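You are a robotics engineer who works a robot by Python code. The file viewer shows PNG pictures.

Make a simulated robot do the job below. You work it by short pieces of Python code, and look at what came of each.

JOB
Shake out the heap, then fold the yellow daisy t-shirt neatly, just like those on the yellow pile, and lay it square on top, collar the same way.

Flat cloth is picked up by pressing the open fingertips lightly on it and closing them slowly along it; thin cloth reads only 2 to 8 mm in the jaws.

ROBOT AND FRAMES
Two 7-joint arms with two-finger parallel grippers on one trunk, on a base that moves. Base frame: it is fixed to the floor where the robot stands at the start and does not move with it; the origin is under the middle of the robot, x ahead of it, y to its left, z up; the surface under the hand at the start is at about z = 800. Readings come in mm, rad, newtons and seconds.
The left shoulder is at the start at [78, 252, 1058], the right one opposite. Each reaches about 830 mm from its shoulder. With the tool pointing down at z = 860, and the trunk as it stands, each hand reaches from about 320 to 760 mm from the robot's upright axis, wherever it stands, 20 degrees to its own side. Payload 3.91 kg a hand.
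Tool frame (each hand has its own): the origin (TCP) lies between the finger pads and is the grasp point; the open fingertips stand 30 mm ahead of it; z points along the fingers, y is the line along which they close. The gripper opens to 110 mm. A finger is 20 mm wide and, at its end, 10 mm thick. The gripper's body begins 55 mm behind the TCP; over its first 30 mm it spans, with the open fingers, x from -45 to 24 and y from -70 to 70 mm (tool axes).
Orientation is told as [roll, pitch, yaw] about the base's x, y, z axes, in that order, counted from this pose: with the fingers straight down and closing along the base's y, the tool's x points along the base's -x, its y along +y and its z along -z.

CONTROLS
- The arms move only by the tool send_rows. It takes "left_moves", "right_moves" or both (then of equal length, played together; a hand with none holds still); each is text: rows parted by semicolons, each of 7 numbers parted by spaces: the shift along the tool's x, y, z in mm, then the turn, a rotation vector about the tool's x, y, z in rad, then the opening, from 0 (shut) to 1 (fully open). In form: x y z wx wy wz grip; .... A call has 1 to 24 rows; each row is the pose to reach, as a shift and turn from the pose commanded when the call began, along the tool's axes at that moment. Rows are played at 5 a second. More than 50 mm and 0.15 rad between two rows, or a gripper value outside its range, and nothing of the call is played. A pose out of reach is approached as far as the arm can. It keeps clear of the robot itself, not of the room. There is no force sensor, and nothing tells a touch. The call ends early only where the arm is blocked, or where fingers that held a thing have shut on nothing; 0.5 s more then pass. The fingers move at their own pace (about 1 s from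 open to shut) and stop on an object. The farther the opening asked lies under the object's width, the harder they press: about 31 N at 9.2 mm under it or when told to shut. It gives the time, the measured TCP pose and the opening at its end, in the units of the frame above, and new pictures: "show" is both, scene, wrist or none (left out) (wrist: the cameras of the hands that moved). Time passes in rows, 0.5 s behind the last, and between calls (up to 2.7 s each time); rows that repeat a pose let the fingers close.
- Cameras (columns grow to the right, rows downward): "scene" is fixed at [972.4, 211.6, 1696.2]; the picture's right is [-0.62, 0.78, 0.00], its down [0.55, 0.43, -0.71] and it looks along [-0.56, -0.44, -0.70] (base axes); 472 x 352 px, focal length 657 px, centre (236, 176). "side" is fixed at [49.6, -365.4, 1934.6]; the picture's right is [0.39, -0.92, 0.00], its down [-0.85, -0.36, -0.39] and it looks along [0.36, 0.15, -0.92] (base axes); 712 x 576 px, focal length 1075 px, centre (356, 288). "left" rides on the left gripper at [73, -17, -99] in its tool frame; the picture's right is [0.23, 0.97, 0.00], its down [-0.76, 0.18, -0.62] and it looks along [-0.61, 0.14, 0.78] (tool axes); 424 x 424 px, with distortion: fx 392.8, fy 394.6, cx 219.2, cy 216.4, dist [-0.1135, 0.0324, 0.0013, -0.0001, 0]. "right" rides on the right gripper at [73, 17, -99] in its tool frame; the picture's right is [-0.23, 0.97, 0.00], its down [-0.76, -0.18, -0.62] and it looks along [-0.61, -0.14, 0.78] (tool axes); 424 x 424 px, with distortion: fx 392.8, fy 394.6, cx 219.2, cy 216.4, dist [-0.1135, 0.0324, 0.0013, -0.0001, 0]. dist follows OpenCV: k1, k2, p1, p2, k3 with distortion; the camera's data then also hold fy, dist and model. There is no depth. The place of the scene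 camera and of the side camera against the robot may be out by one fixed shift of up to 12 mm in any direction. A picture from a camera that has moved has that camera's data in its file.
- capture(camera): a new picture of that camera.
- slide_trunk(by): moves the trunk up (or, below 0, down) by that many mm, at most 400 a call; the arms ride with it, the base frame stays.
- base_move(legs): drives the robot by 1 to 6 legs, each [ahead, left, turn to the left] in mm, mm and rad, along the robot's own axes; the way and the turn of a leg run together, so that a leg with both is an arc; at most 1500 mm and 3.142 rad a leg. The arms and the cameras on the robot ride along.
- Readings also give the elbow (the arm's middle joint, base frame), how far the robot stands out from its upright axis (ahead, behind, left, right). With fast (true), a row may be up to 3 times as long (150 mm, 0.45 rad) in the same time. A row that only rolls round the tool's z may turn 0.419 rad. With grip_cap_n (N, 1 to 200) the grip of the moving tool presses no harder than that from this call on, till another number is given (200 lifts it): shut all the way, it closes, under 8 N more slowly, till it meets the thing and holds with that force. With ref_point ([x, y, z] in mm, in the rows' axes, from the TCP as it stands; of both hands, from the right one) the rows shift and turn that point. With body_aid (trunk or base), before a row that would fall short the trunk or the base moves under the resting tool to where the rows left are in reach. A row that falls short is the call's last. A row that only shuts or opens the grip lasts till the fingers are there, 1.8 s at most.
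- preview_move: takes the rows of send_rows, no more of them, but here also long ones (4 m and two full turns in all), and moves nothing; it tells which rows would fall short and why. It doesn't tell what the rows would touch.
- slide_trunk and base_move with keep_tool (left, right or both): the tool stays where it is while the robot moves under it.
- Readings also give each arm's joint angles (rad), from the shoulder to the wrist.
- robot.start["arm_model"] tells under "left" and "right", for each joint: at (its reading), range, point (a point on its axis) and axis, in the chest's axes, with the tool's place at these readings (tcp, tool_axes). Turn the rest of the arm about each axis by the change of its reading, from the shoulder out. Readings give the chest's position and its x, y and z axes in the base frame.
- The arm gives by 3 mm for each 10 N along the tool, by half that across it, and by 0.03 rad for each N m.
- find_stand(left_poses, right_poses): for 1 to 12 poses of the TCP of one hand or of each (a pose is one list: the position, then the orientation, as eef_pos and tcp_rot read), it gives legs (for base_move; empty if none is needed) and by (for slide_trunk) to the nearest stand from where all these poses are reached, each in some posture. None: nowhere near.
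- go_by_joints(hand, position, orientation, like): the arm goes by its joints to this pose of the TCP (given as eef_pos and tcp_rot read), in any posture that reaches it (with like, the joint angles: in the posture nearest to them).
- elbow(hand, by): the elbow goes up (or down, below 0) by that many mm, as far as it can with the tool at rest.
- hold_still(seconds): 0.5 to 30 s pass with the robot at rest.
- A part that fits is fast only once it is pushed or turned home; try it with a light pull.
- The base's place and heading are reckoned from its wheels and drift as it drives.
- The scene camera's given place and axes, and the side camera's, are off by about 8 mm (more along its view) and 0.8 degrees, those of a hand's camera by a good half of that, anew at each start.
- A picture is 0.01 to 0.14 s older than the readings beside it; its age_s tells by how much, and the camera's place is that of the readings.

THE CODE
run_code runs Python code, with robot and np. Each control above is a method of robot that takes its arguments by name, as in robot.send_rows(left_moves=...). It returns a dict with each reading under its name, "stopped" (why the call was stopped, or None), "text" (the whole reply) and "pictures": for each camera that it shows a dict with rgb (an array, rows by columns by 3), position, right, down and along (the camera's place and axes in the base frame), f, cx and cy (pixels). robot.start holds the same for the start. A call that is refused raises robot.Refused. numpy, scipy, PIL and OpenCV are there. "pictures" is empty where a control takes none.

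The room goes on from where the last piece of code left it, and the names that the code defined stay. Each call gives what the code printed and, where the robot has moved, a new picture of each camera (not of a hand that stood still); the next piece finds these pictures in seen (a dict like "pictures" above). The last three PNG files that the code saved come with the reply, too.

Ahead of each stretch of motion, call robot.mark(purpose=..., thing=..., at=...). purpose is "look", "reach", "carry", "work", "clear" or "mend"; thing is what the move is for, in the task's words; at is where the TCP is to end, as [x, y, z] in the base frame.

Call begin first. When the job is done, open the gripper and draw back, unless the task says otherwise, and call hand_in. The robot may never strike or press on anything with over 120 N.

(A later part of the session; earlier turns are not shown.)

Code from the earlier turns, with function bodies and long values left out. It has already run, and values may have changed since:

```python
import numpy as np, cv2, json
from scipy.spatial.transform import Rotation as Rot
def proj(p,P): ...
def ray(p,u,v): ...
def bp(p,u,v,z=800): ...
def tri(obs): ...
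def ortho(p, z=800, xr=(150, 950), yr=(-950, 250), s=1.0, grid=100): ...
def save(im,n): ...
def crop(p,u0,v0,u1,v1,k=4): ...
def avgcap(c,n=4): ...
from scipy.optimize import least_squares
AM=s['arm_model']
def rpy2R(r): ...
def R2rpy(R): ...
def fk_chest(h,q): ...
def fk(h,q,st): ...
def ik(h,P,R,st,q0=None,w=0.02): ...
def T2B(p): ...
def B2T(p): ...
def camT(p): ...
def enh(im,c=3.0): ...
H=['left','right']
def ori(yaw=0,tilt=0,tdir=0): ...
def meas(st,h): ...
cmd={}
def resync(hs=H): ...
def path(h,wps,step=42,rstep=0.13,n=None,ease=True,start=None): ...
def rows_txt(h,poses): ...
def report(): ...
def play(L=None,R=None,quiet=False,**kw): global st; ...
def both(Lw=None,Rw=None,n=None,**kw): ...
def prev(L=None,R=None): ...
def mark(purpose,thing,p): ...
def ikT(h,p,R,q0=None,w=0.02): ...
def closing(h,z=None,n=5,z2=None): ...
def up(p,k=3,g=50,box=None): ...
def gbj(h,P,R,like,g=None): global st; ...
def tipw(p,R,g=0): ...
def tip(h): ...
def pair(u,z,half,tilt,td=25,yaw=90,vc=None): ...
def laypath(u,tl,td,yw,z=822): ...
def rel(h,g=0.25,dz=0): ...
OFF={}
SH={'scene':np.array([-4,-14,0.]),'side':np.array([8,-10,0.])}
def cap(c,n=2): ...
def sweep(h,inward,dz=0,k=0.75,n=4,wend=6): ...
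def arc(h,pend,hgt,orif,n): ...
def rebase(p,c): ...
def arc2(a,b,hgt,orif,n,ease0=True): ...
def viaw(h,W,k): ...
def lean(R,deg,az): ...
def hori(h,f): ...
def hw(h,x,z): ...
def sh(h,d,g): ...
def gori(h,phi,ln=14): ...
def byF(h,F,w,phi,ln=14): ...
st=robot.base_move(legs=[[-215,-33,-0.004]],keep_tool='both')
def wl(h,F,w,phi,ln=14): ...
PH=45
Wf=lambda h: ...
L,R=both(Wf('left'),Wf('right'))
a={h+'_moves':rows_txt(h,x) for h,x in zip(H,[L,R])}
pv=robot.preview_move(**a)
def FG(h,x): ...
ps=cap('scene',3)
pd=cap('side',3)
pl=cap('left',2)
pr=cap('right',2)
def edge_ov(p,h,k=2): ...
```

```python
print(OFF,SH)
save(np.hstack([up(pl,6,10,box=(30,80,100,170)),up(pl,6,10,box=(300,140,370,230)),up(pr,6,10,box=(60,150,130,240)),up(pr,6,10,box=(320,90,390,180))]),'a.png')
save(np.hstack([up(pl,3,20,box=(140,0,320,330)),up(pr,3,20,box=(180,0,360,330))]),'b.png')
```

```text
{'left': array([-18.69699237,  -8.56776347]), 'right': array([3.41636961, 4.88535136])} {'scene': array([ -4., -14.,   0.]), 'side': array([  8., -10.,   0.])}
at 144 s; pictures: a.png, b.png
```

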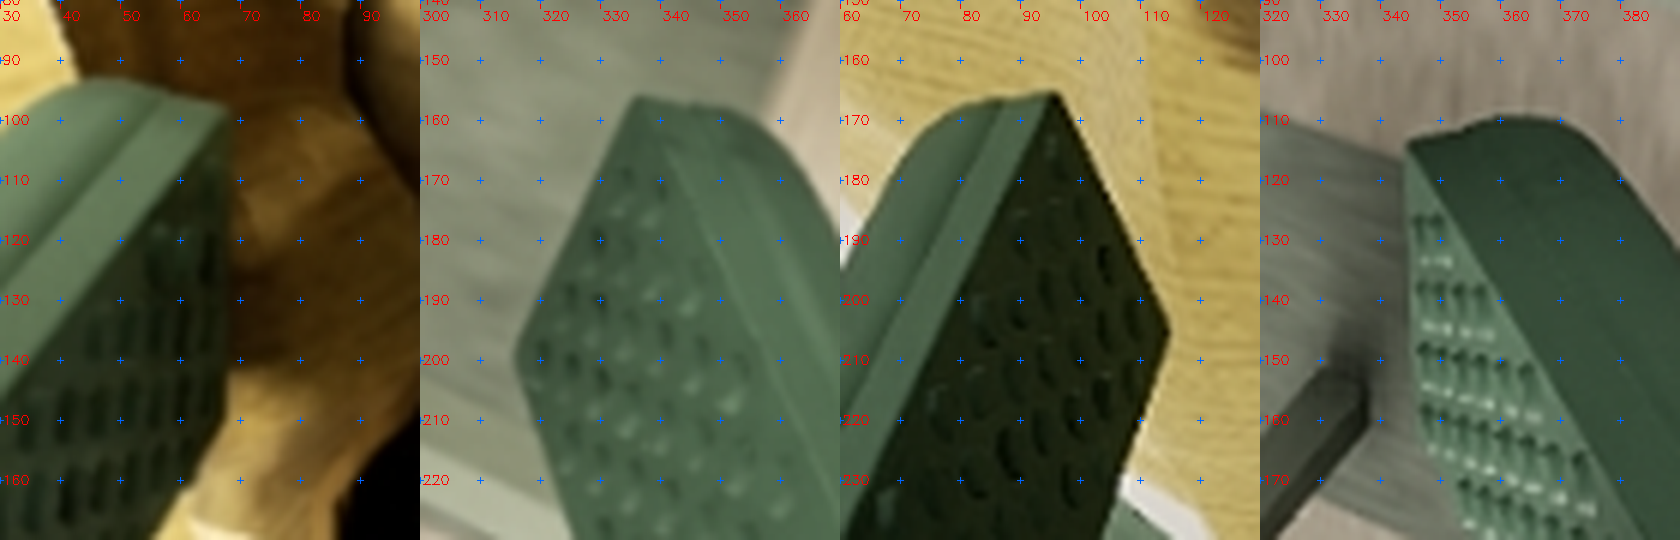

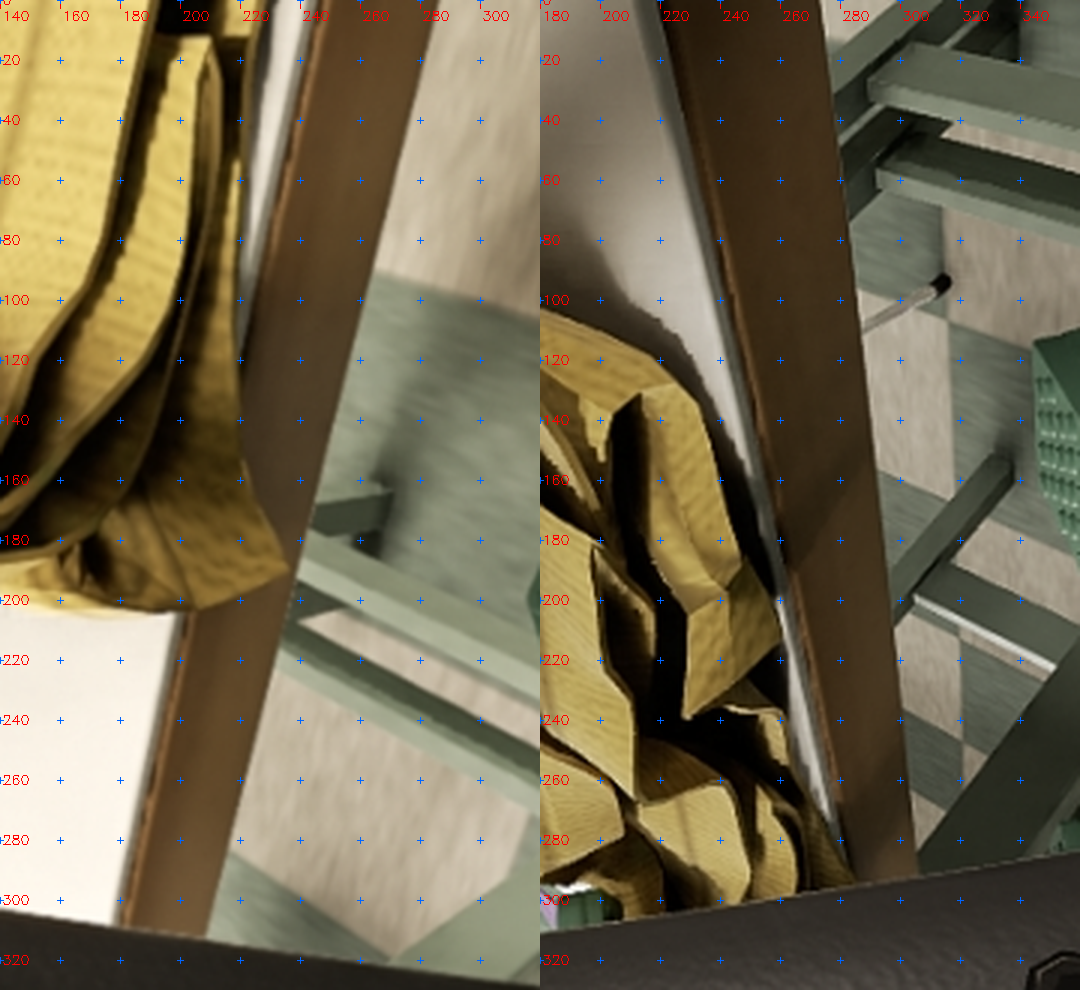

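```python
def rawc(p,h):
    q=dict(p); q['cx']=p['cx']-OFF[h][0]; q['cy']=p['cy']-OFF[h][1]; return q
obs={'left':[((10,-1),(68,97.5)),((-10,-1),(68,148)),((10,1),(336,156)),((-10,1),(315.5,199.5))],
     'right':[((10,-1),(96.3,165)),((-10,-1),(115,205.5)),((10,1),(344,114)),((-10,1),(347,162))]}
DC={}
for h,p in zip(H,[pl,pr]):
    P,R_=meas(st,h); w=st[h+'_grip_width']; c=rawc(p,h)
    def f(x):
        cc=dict(c); cc['position']=c['position']+R_@x[:3]
        Q=Rot.from_rotvec(R_@x[3:6]).as_matrix()
        for k in ['right','down','along']: cc[k]=Q@c[k]
        r=[proj(cc,P+R_@np.array([a*x[6]/10,b*w/2,30]))-np.array(uv) for (a,b),uv in obs[h]]
        return np.r_[np.concatenate(r),x[:3]/5,x[3:6]/0.006,(x[6]-10)/0.5]
    r=least_squares(f,np.r_[np.zeros(6),10]); DC[h]=r.x[:6]; print(h,r.x.round(3),f(r.x).round(1))
def cap2(h,n=2,p=None):
    c=rawc(p if p is not None else cap(h,n),h); P,R_=meas(st,h); x=DC[h]
    c['position']=c['position']+R_@x[:3]; Q=Rot.from_rotvec(R_@x[3:6]).as_matrix()
    for k in ['right','down','along']: c[k]=Q@c[k]
    return c
cl=cap2('left',p=pl); cr=cap2('right',p=pr)
for z in [802,805.5]:
    print('L',z,[bp(cl,u,v,z).round(1) for u,v in [(241,20),(225,90),(199,212),(180,305)]])
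for z in [800,803]:
    print('R',z,[bp(cr,u,v,z).round(1) for u,v in [(221,10),(241,100),(258,185),(277,275)]])
```

```text
left [-8.4450e+00  7.4420e+00  1.1504e+01  3.0000e-03 -1.0000e-03 -6.0000e-03
  9.4290e+00] [ 0.5 -0.1 -0.2  1.  -0.1 -0.3 -0.1 -0.6 -1.7  1.5  2.3  0.5 -0.2 -1.
 -1.1]
right [-1.070e+00 -6.690e-01  4.512e+00  2.000e-03  1.000e-03 -3.000e-03
  9.658e+00] [-0.3  0.1  0.6  0.3  0.3 -0.2 -0.6 -0.1 -0.2 -0.1  0.9  0.3  0.1 -0.5
 -0.7]
L 802 [array([   2.4, -325.7,  802. ]), array([   2.3, -303.8,  802. ]), array([   1.4, -259.6,  802. ]), array([ 3.000e-01, -2.176e+02,  8.020e+02])]
L 805.5 [array([-5.000e-01, -3.254e+02,  8.055e+02]), array([-6.000e-01, -3.043e+02,  8.055e+02]), array([  -1.5, -261.6,  805.5]), array([  -2.5, -221. ,  805.5])]
R 800 [array([  -4.6, -465.8,  800. ]), array([  -4.7, -437.6,  800. ]), array([  -4.2, -397.9,  800. ]), array([  -4.4, -326.5,  800. ])]
R 803 [array([  -7.8, -467.7,  803. ]), array([  -8. , -440.8,  803. ]), array([  -7.5, -402.9,  803. ]), array([  -7.7, -334.6,  803. ])]
at 144 s; pictures: none, as the robot has not moved
```

```python
def fing_ov(p,k,box,edges=((0,804),)):
    im=crop(p['rgb'],*box,k).copy()
    def pt(X): q=(proj(p,X)-box[:2])*k; return (int(round(q[0])),int(round(q[1])))
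    for h in H:
        P,R_=meas(st,h); w=st[h+'_grip_width']
        for b in (-1,1):
            c=[P+R_@np.array([a,b*(w/2+t),30]) for a,t in [(-10,0),(10,0),(10,10),(-10,10)]]
            for i in range(4): cv2.line(im,pt(c[i]),pt(c[(i+1)%4]),(255,0,0),1)
            for a in (-10,10): cv2.line(im,pt(P+R_@np.array([a,b*w/2,30])),pt(P+R_@np.array([a,b*w/2,-30])),(255,0,0),1)
    for (uu,zz) in edges:
        for v in range(-700,-50,8): cv2.circle(im,pt(np.array([uu,v,zz])),1,(255,0,255),-1)
    return im
ps=cap('scene',6); pd=cap('side',6)
save(fing_ov(pd,6,(270,440,500,576)),'a.png'); save(fing_ov(ps,9,(180,120,320,230)),'b.png')
def plane_line(c,pts):
    # each pixel ray, seen along v: line in (u,z)
    out=[]
    for u,v in pts:
        d=ray(c,u,v); out.append(d[0]/d[2])
    return c['position'][[0,2]],np.array(out)
for nm,c,top,bot in [('L',cl,[(241,20),(225,90),(199,212),(180,305)],[(283,0),(260,100),(234.5,200),(208,312)]),('R',cr,[(221,10),(241,100),(258,185),(277,275)],[(275,0),(286,100),(296.5,200),(306,290)])]:
    o,a=plane_line(c,top); _,b=plane_line(c,bot); print(nm,o.round(1),a.round(3),b.round(3))
    for uu in [3,0,-3,-6]:
        zt=o[1]+(uu-o[0])/a.mean(); zb=o[1]+(uu-o[0])/b.mean(); print('  u',uu,'ztop',zt.round(1),'thick',(zt-zb).round(1))
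```

```text
L [-82.5 904.4] [-0.829 -0.828 -0.82  -0.809] [-0.697 -0.687 -0.684 -0.67 ]
  u 3 ztop 800.3 thick 20.8
  u 0 ztop 803.9 thick 20.1
  u -3 ztop 807.6 thick 19.4
  u -6 ztop 811.2 thick 18.6
R [-77.7 867.7] [-1.079 -1.077 -1.085 -1.082] [-0.819 -0.822 -0.821 -0.811]
  u 3 ztop 793.1 thick 24.0
  u 0 ztop 795.9 thick 23.1
  u -3 ztop 798.6 thick 22.2
  u -6 ztop 801.4 thick 21.3
at 144 s; pictures: a.png, b.png
```

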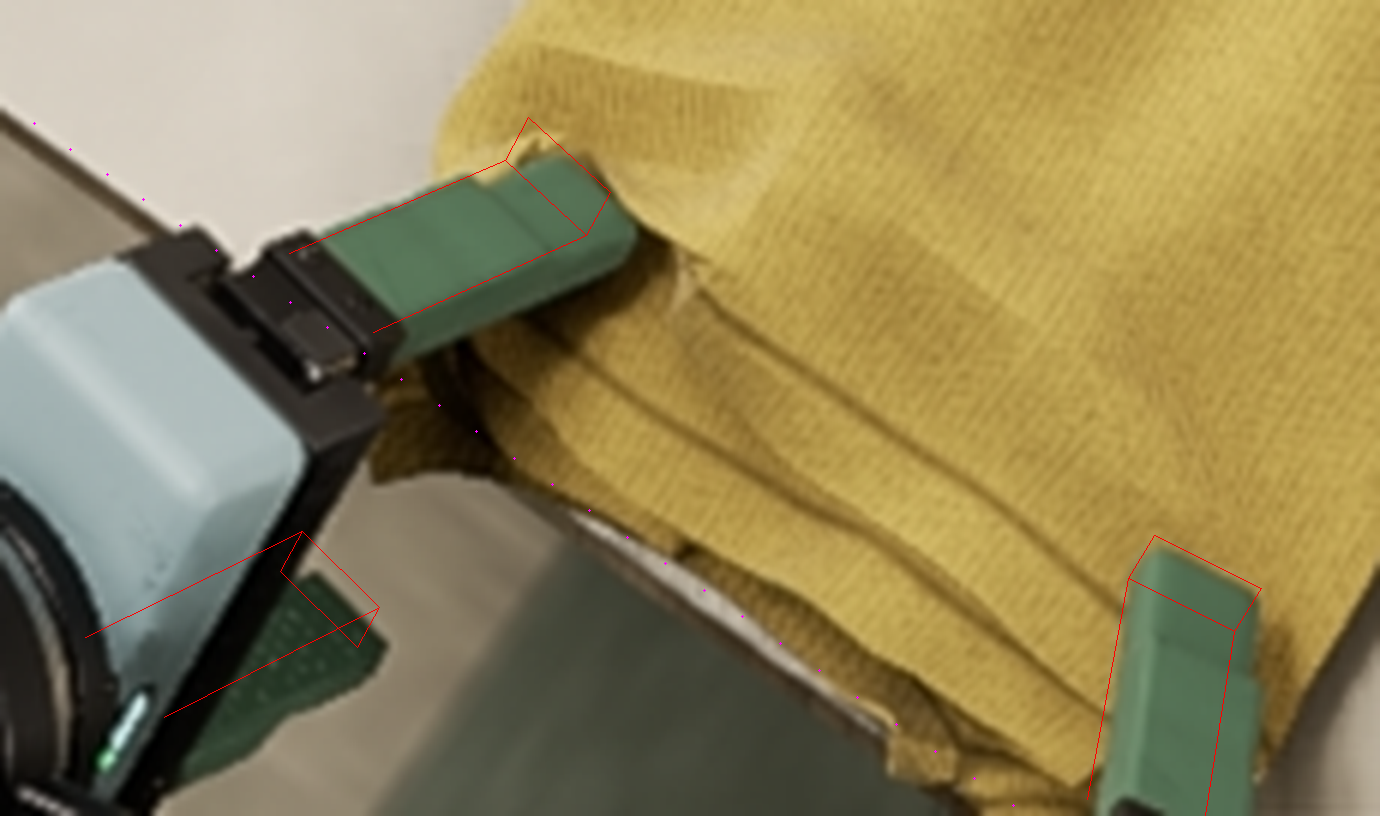

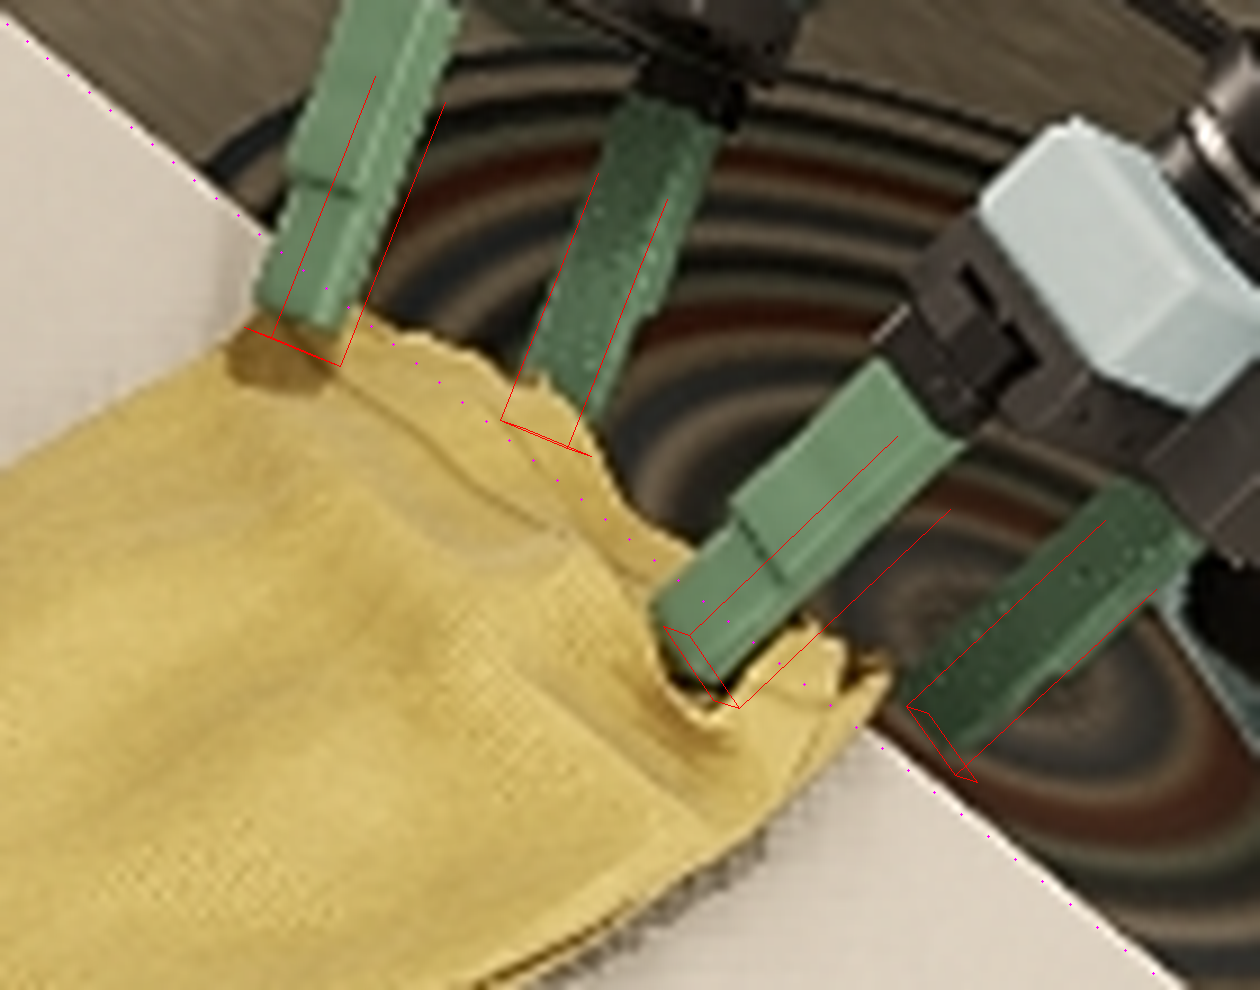

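```python
VL=-279
E={'left':np.array([1.,803.]),'right':np.array([-3.,799.])}
F0={'left':43.,'right':41.}
def wg(h,Fu,dz,gap):
    w=(Fu-(E[h][0]-gap))/np.cos(np.radians(PH)); return wl(h,[Fu,E[h][1]+dz],w,PH)
W={h:[wg(h,F0[h],32,19),wg(h,F0[h],20,11),wg(h,F0[h],12,8)] for h in H}
L,R=[viaw(h,W[h],2) for h in H]
for x in L: print([v.round(0) for v in FG('left',x)],round(x[2]*110))
mark('reach','collar end of the folded daisy t-shirt',W['left'][-1][0])
play(L,R)
def look3(box_d=(250,300,650,576),box_s=(100,80,380,300)):
    global ps,pd,cl,cr
    ps=cap('scene',3); pd=cap('side',3); cl=cap2('left'); cr=cap2('right')
    save(up(pd,3,box=box_d),'a.png'); save(up(ps,4,box=box_s),'b.png'); save(np.hstack([up(cl,2),up(cr,2)]),'c.png')
look3()
```

```text
[array([  38., -281.,  836.]), array([ -24., -281.,  774.])] 88
[array([  43., -279.,  835.]), array([ -18., -279.,  774.])] 86
[array([  43., -279.,  829.]), array([ -14., -279.,  772.])] 81
[array([  43., -279.,  823.]), array([ -10., -279.,  770.])] 75
[array([  43., -279.,  819.]), array([  -8., -279.,  768.])] 73
[array([  43., -279.,  815.]), array([  -7., -279.,  765.])] 71
left at [  -2.5 -271.7  811.6] err [0.1 0.  1. ] [ 0.    -0.005 -0.003] grip 71.3 elbow [-168.   79.  982.] q [ 1.88  0.63 -1.68  2.15 -2.7   1.24  0.06]
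right at [  -5.5 -417.2  805.9] err [0.1 0.1 0.3] [-0.004  0.001  0.002] grip 73.4 elbow [-167. -768.  972.] q [ 1.84  0.62 -1.66  2.15  0.43 -1.26  0.05]
t 146.0 chest [-460. -346. 1069.] stopped None
at 146 s; pictures: scene, right, left, side, a.png, b.png, c.png
```

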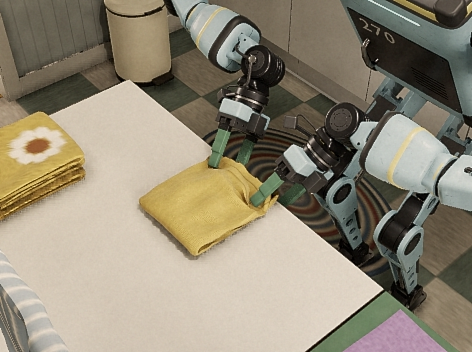

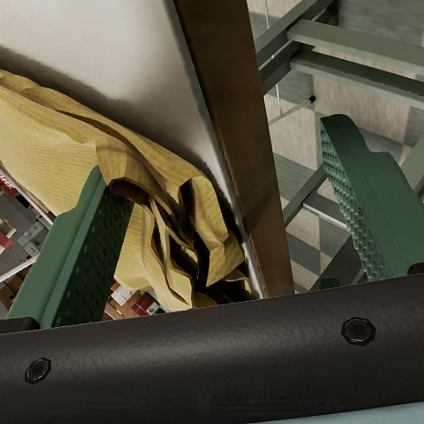

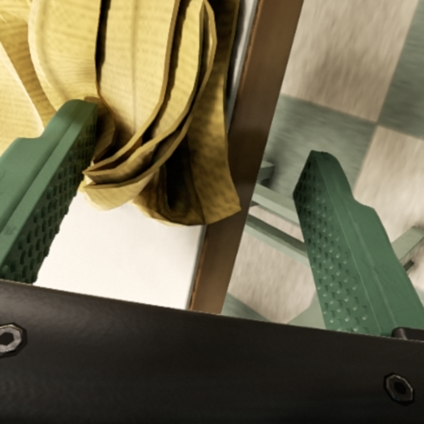

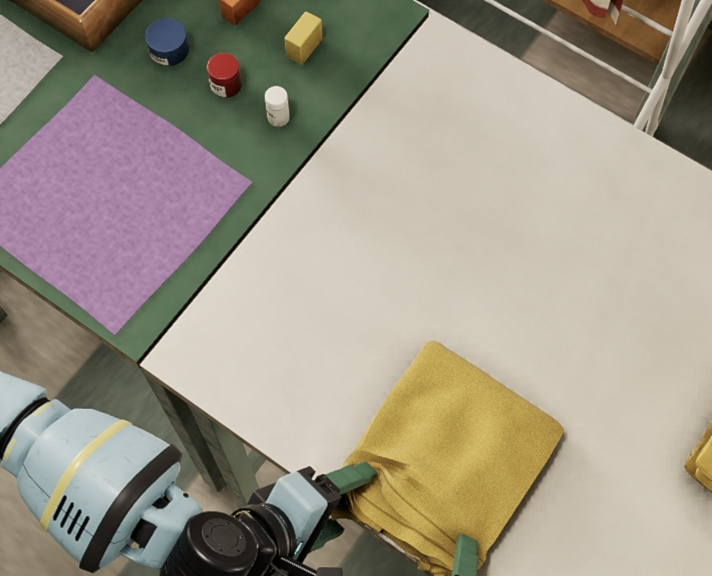

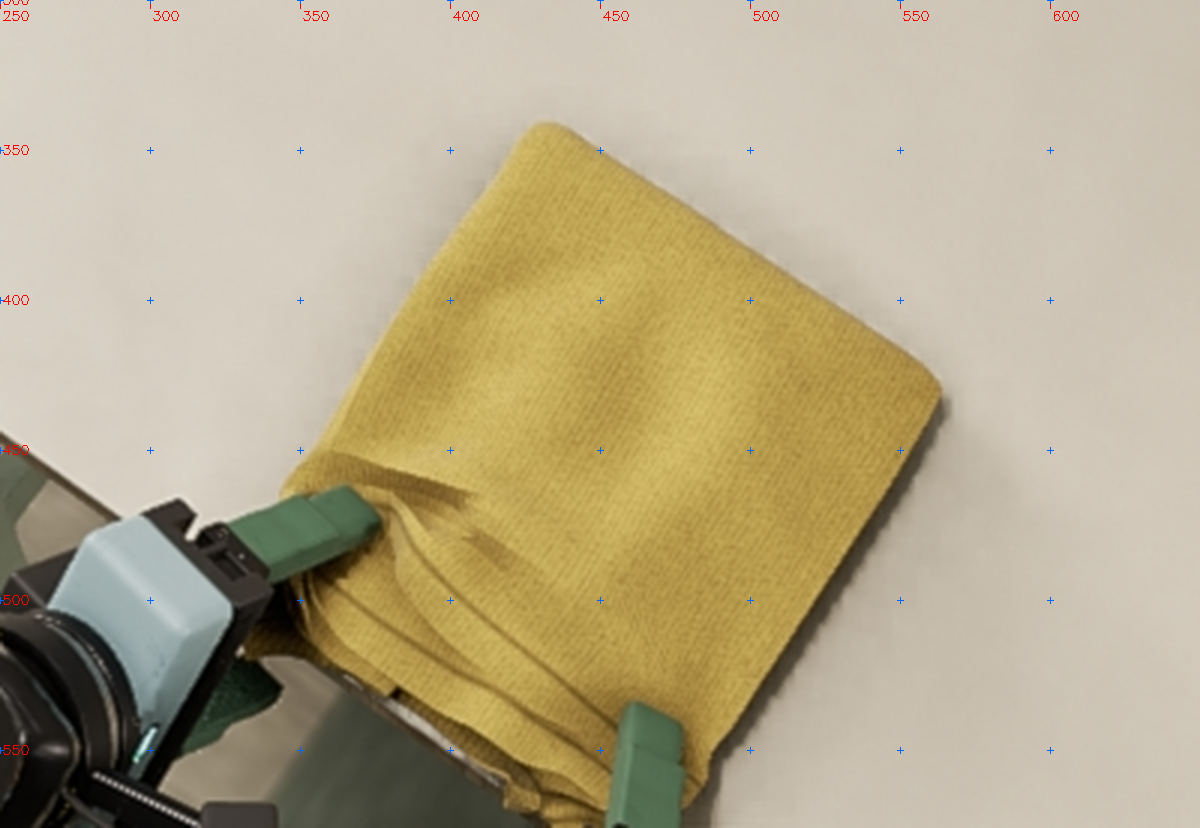

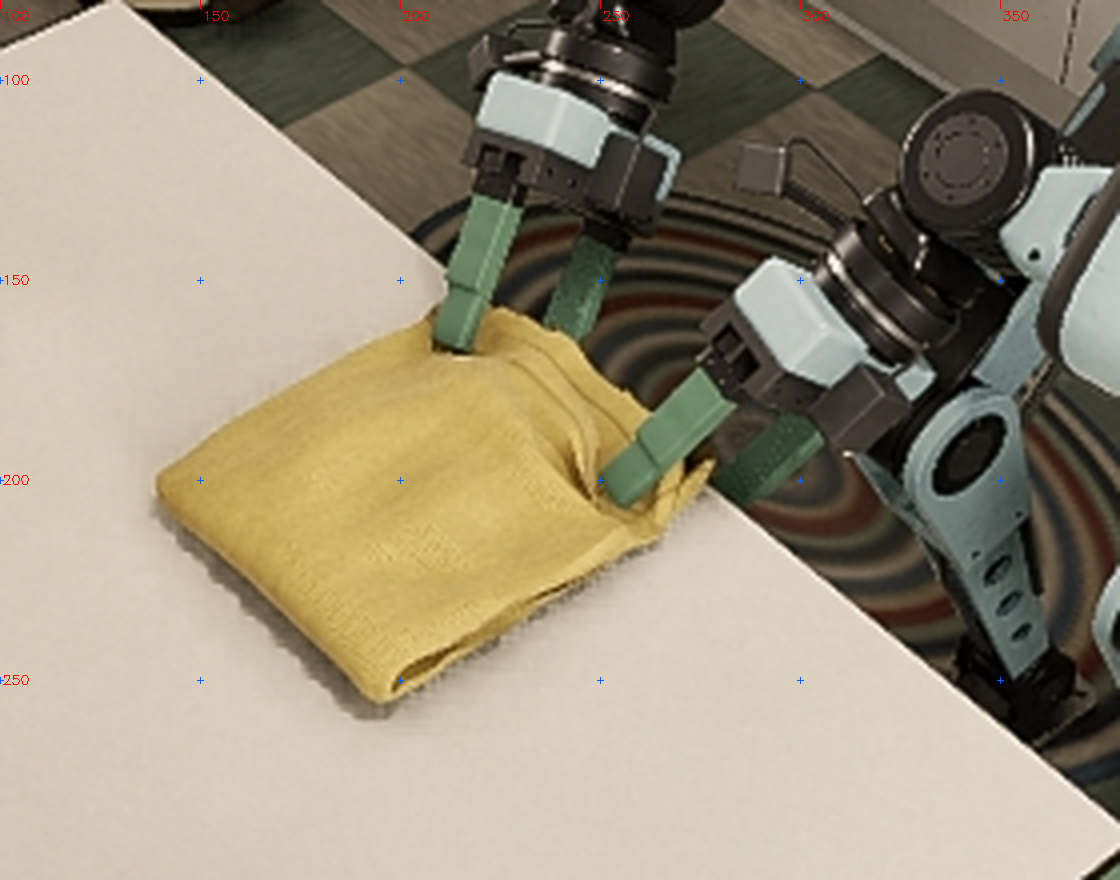

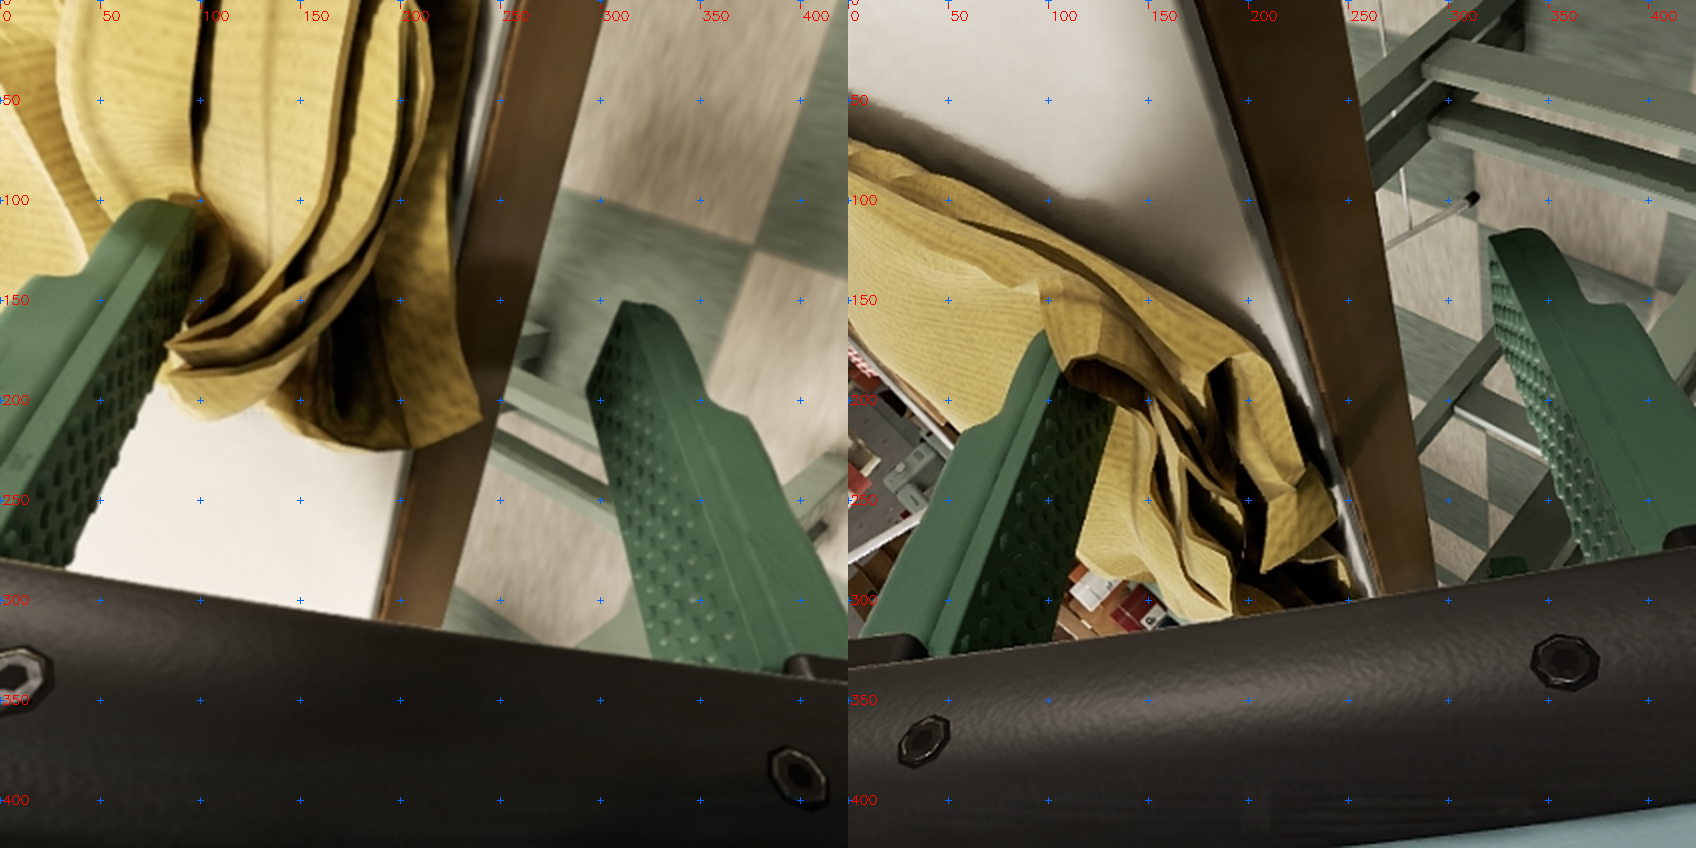

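```python
def slide_close(Fs,dz,gap):
    out={}
    for h in H:
        rows=[wg(h,f+(E[h][0]),dz[h],gap) for f in Fs[h]]
        gs=[cmd[h][2]]+[r[2] for r in rows]
        rr=[(r[0],r[1],(gs[i]+gs[i+1])/2) for i,r in enumerate(rows)]+[rows[-1]]
        out[h]=rr
    return out['left'],out['right']
L,R=slide_close({'left':[39,35,31,27,23],'right':[41,37,33,29,25]},{'left':12,'right':11},6.5)
for x in L: print([v.round(0) for v in FG('left',x)],round(x[2]*110))
mark('reach','collar end of the folded daisy t-shirt, drawn over the table edge into the jaws',L[-1][0])
pd0=pd
play(L,R); look3()
```

```text
[array([  41., -279.,  816.]), array([  -7., -279.,  768.])] 68
[array([  37., -279.,  816.]), array([  -6., -279.,  772.])] 62
[array([  33., -279.,  816.]), array([  -6., -279.,  776.])] 56
[array([  29., -279.,  816.]), array([  -6., -279.,  780.])] 50
[array([  25., -279.,  816.]), array([  -6., -279.,  784.])] 45
[array([  24., -279.,  815.]), array([  -5., -279.,  786.])] 42
left at [ -11.  -271.9  822.4] err [ 0.4 -0.1  1.6] [-0.    -0.007 -0.002] grip 39.6 elbow [-168.   81.  986.] q [ 1.89  0.64 -1.67  2.2  -2.69  1.27  0.07]
right at [ -13.9 -416.9  815. ] err [0.4 0.4 0.2] [-0.002 -0.003 -0.001] grip 44.9 elbow [-168. -769.  975.] q [ 1.85  0.63 -1.65  2.19  0.43 -1.3   0.06]
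t 147.9 chest [-460. -346. 1069.] stopped None
at 148 s; pictures: scene, right, left, side, a.png, b.png, c.png
```

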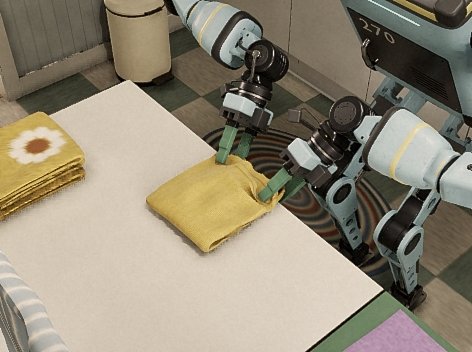

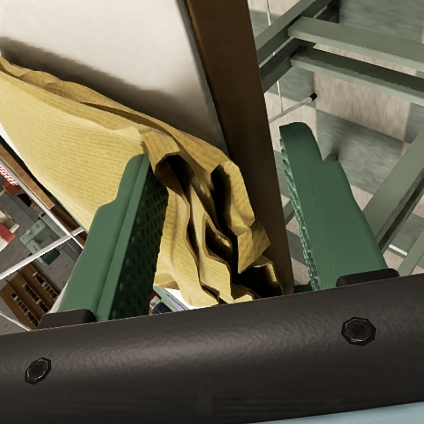

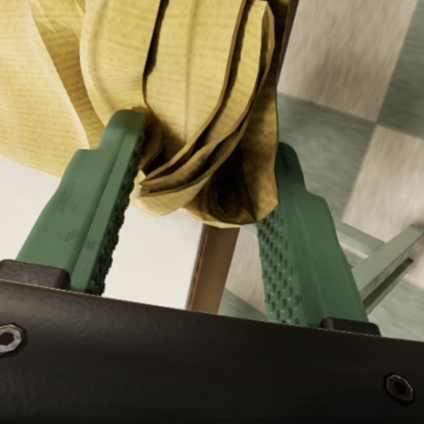

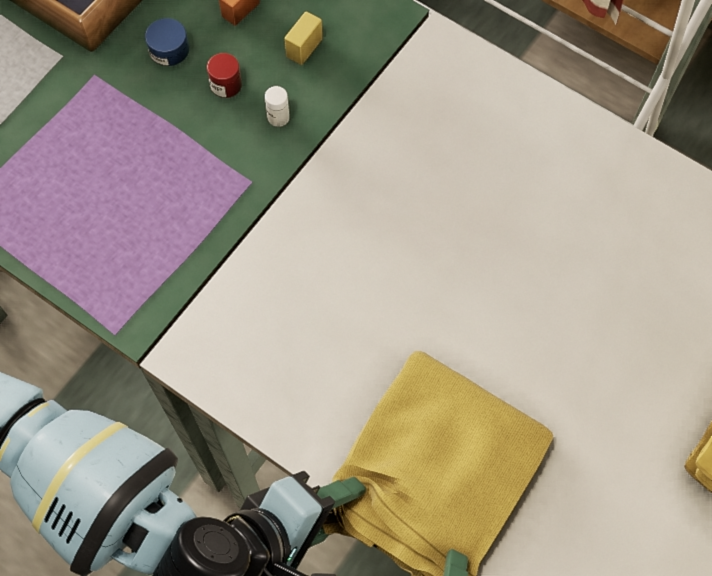

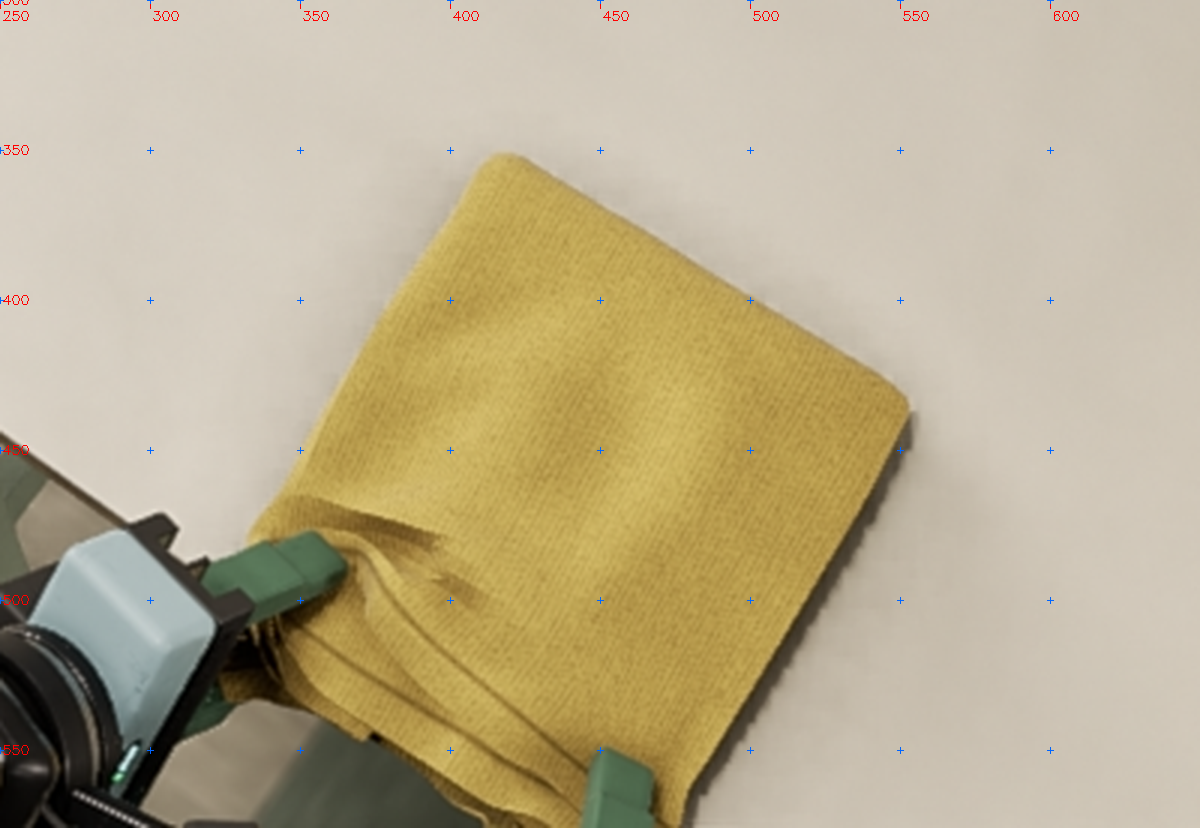

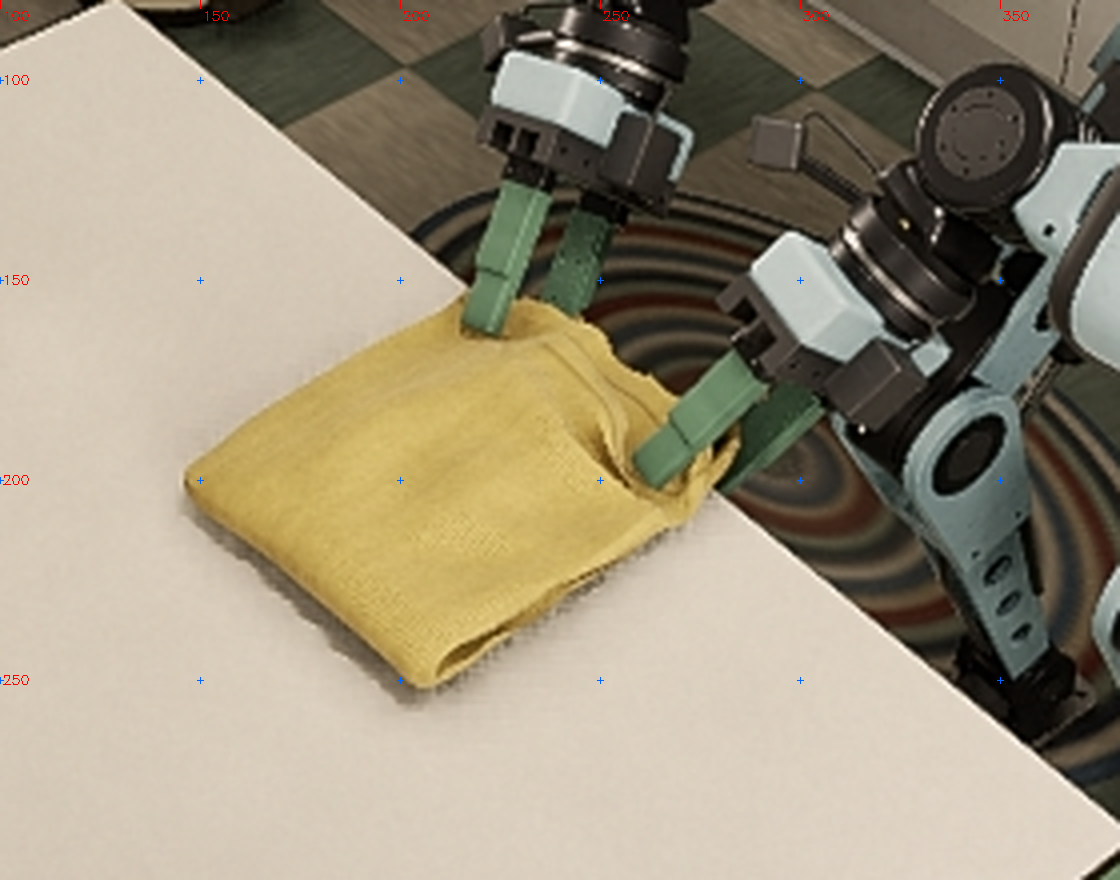

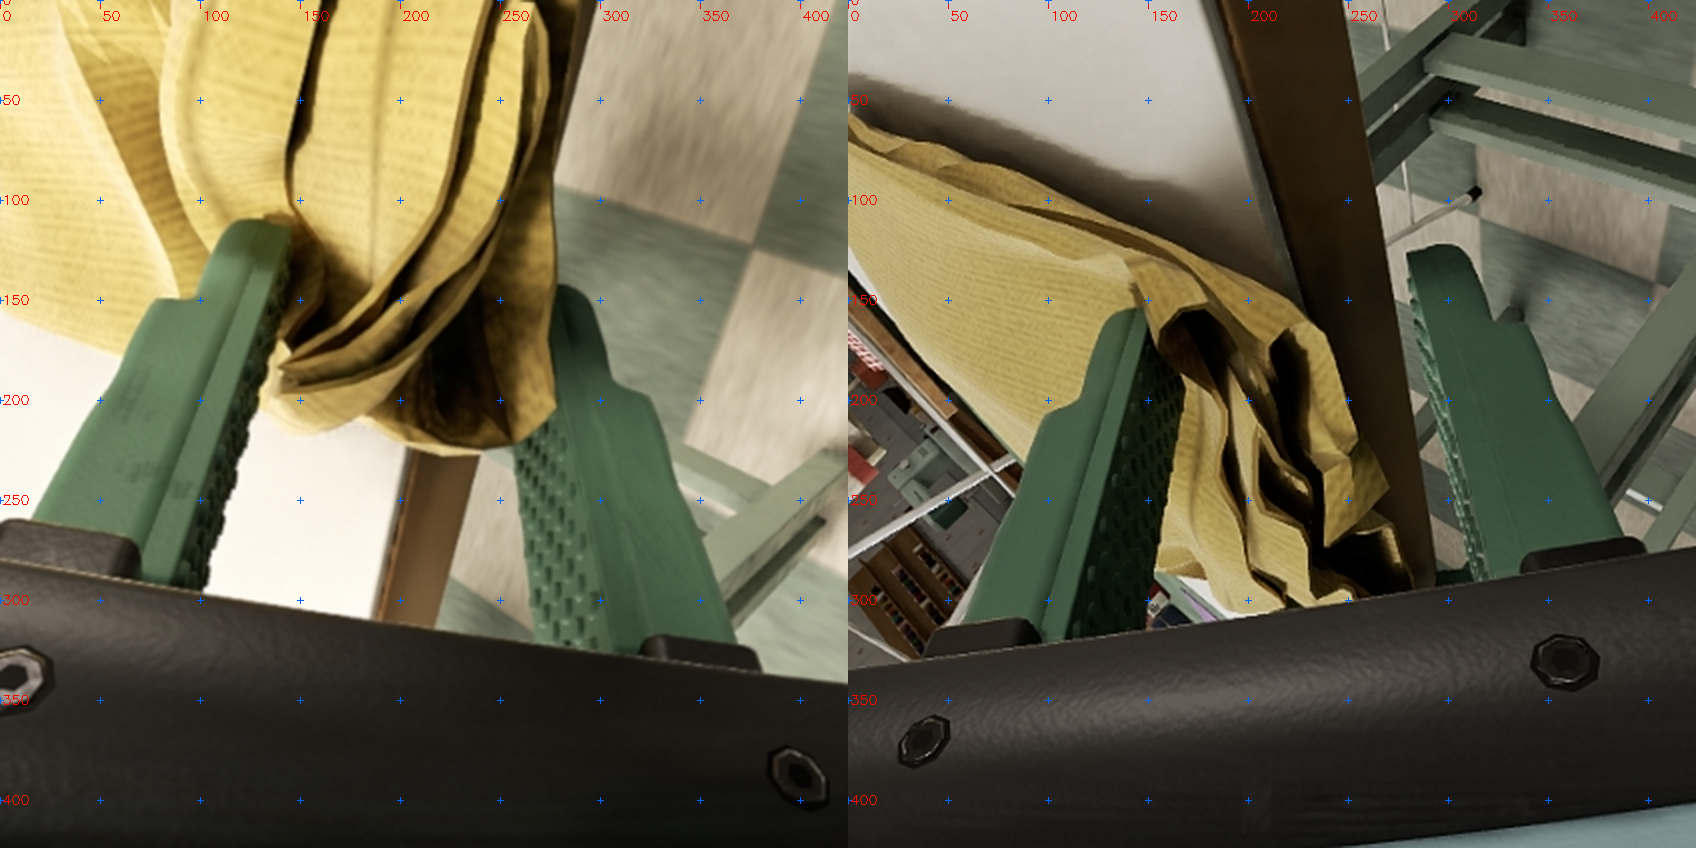

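```python
out={}
for h,Fs,dzs in [('left',[22,19,15.5,12,9,6],[12.5]*6),('right',[25,21,17,13,9.5,6],[8,8,8,8,8,8.5])]:
    rows=[wg(h,f+E[h][0],dz,6.5) for f,dz in zip(Fs,dzs)]
    gs=[cmd[h][2]]+[r[2] for r in rows]
    rr=[(r[0],r[1],(gs[i]+gs[i+1])/2) for i,r in enumerate(rows)]
    p,R_,g=rows[-1]
    rr+=[(p+[0,0,1.5],R_,g-0.02),(p+[0,0,4],R_,0.0),(p+[0,0,4],R_,0.0)]
    out[h]=rr
for x in out['right']: print([v.round(0) for v in FG('right',x)],round(x[2]*110))
mark('reach','collar end of the folded daisy t-shirt, all layers',out['left'][-1][0])
play(out['left'],out['right']); look3()
```

```text
[array([  22., -410.,  807.]), array([  -9., -410.,  776.])] 45
[array([  19., -410.,  808.]), array([ -10., -410.,  778.])] 42
[array([  15., -410.,  808.]), array([ -10., -410.,  782.])] 36
[array([  11., -410.,  808.]), array([ -10., -410.,  786.])] 30
[array([   7., -410.,  808.]), array([ -10., -410.,  790.])] 25
[array([   4., -410.,  808.]), array([ -10., -410.,  794.])] 20
[array([   2., -410.,  808.]), array([  -9., -410.,  797.])] 15
[array([  -3., -410.,  805.]), array([  -3., -410.,  805.])] 0
[array([  -3., -410.,  805.]), array([  -3., -410.,  805.])] 0
left at [ -20.  -271.8  835.4] err [-0.1 -0.   1.6] [-0.    -0.006 -0.002] grip 8.6 elbow [-166.   82.  994.] q [ 1.92  0.64 -1.67  2.24 -2.66  1.31  0.08]
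right at [ -24.3 -416.9  826.9] err [-0.4  0.4  1.1] [ 0.001 -0.    -0.002] grip 8.4 elbow [-167. -771.  978.] q [ 1.86  0.63 -1.64  2.24  0.45 -1.34  0.07]
t 150.1 chest [-460. -346. 1069.] stopped None
at 150 s; pictures: scene, right, left, side, a.png, b.png, c.png
```

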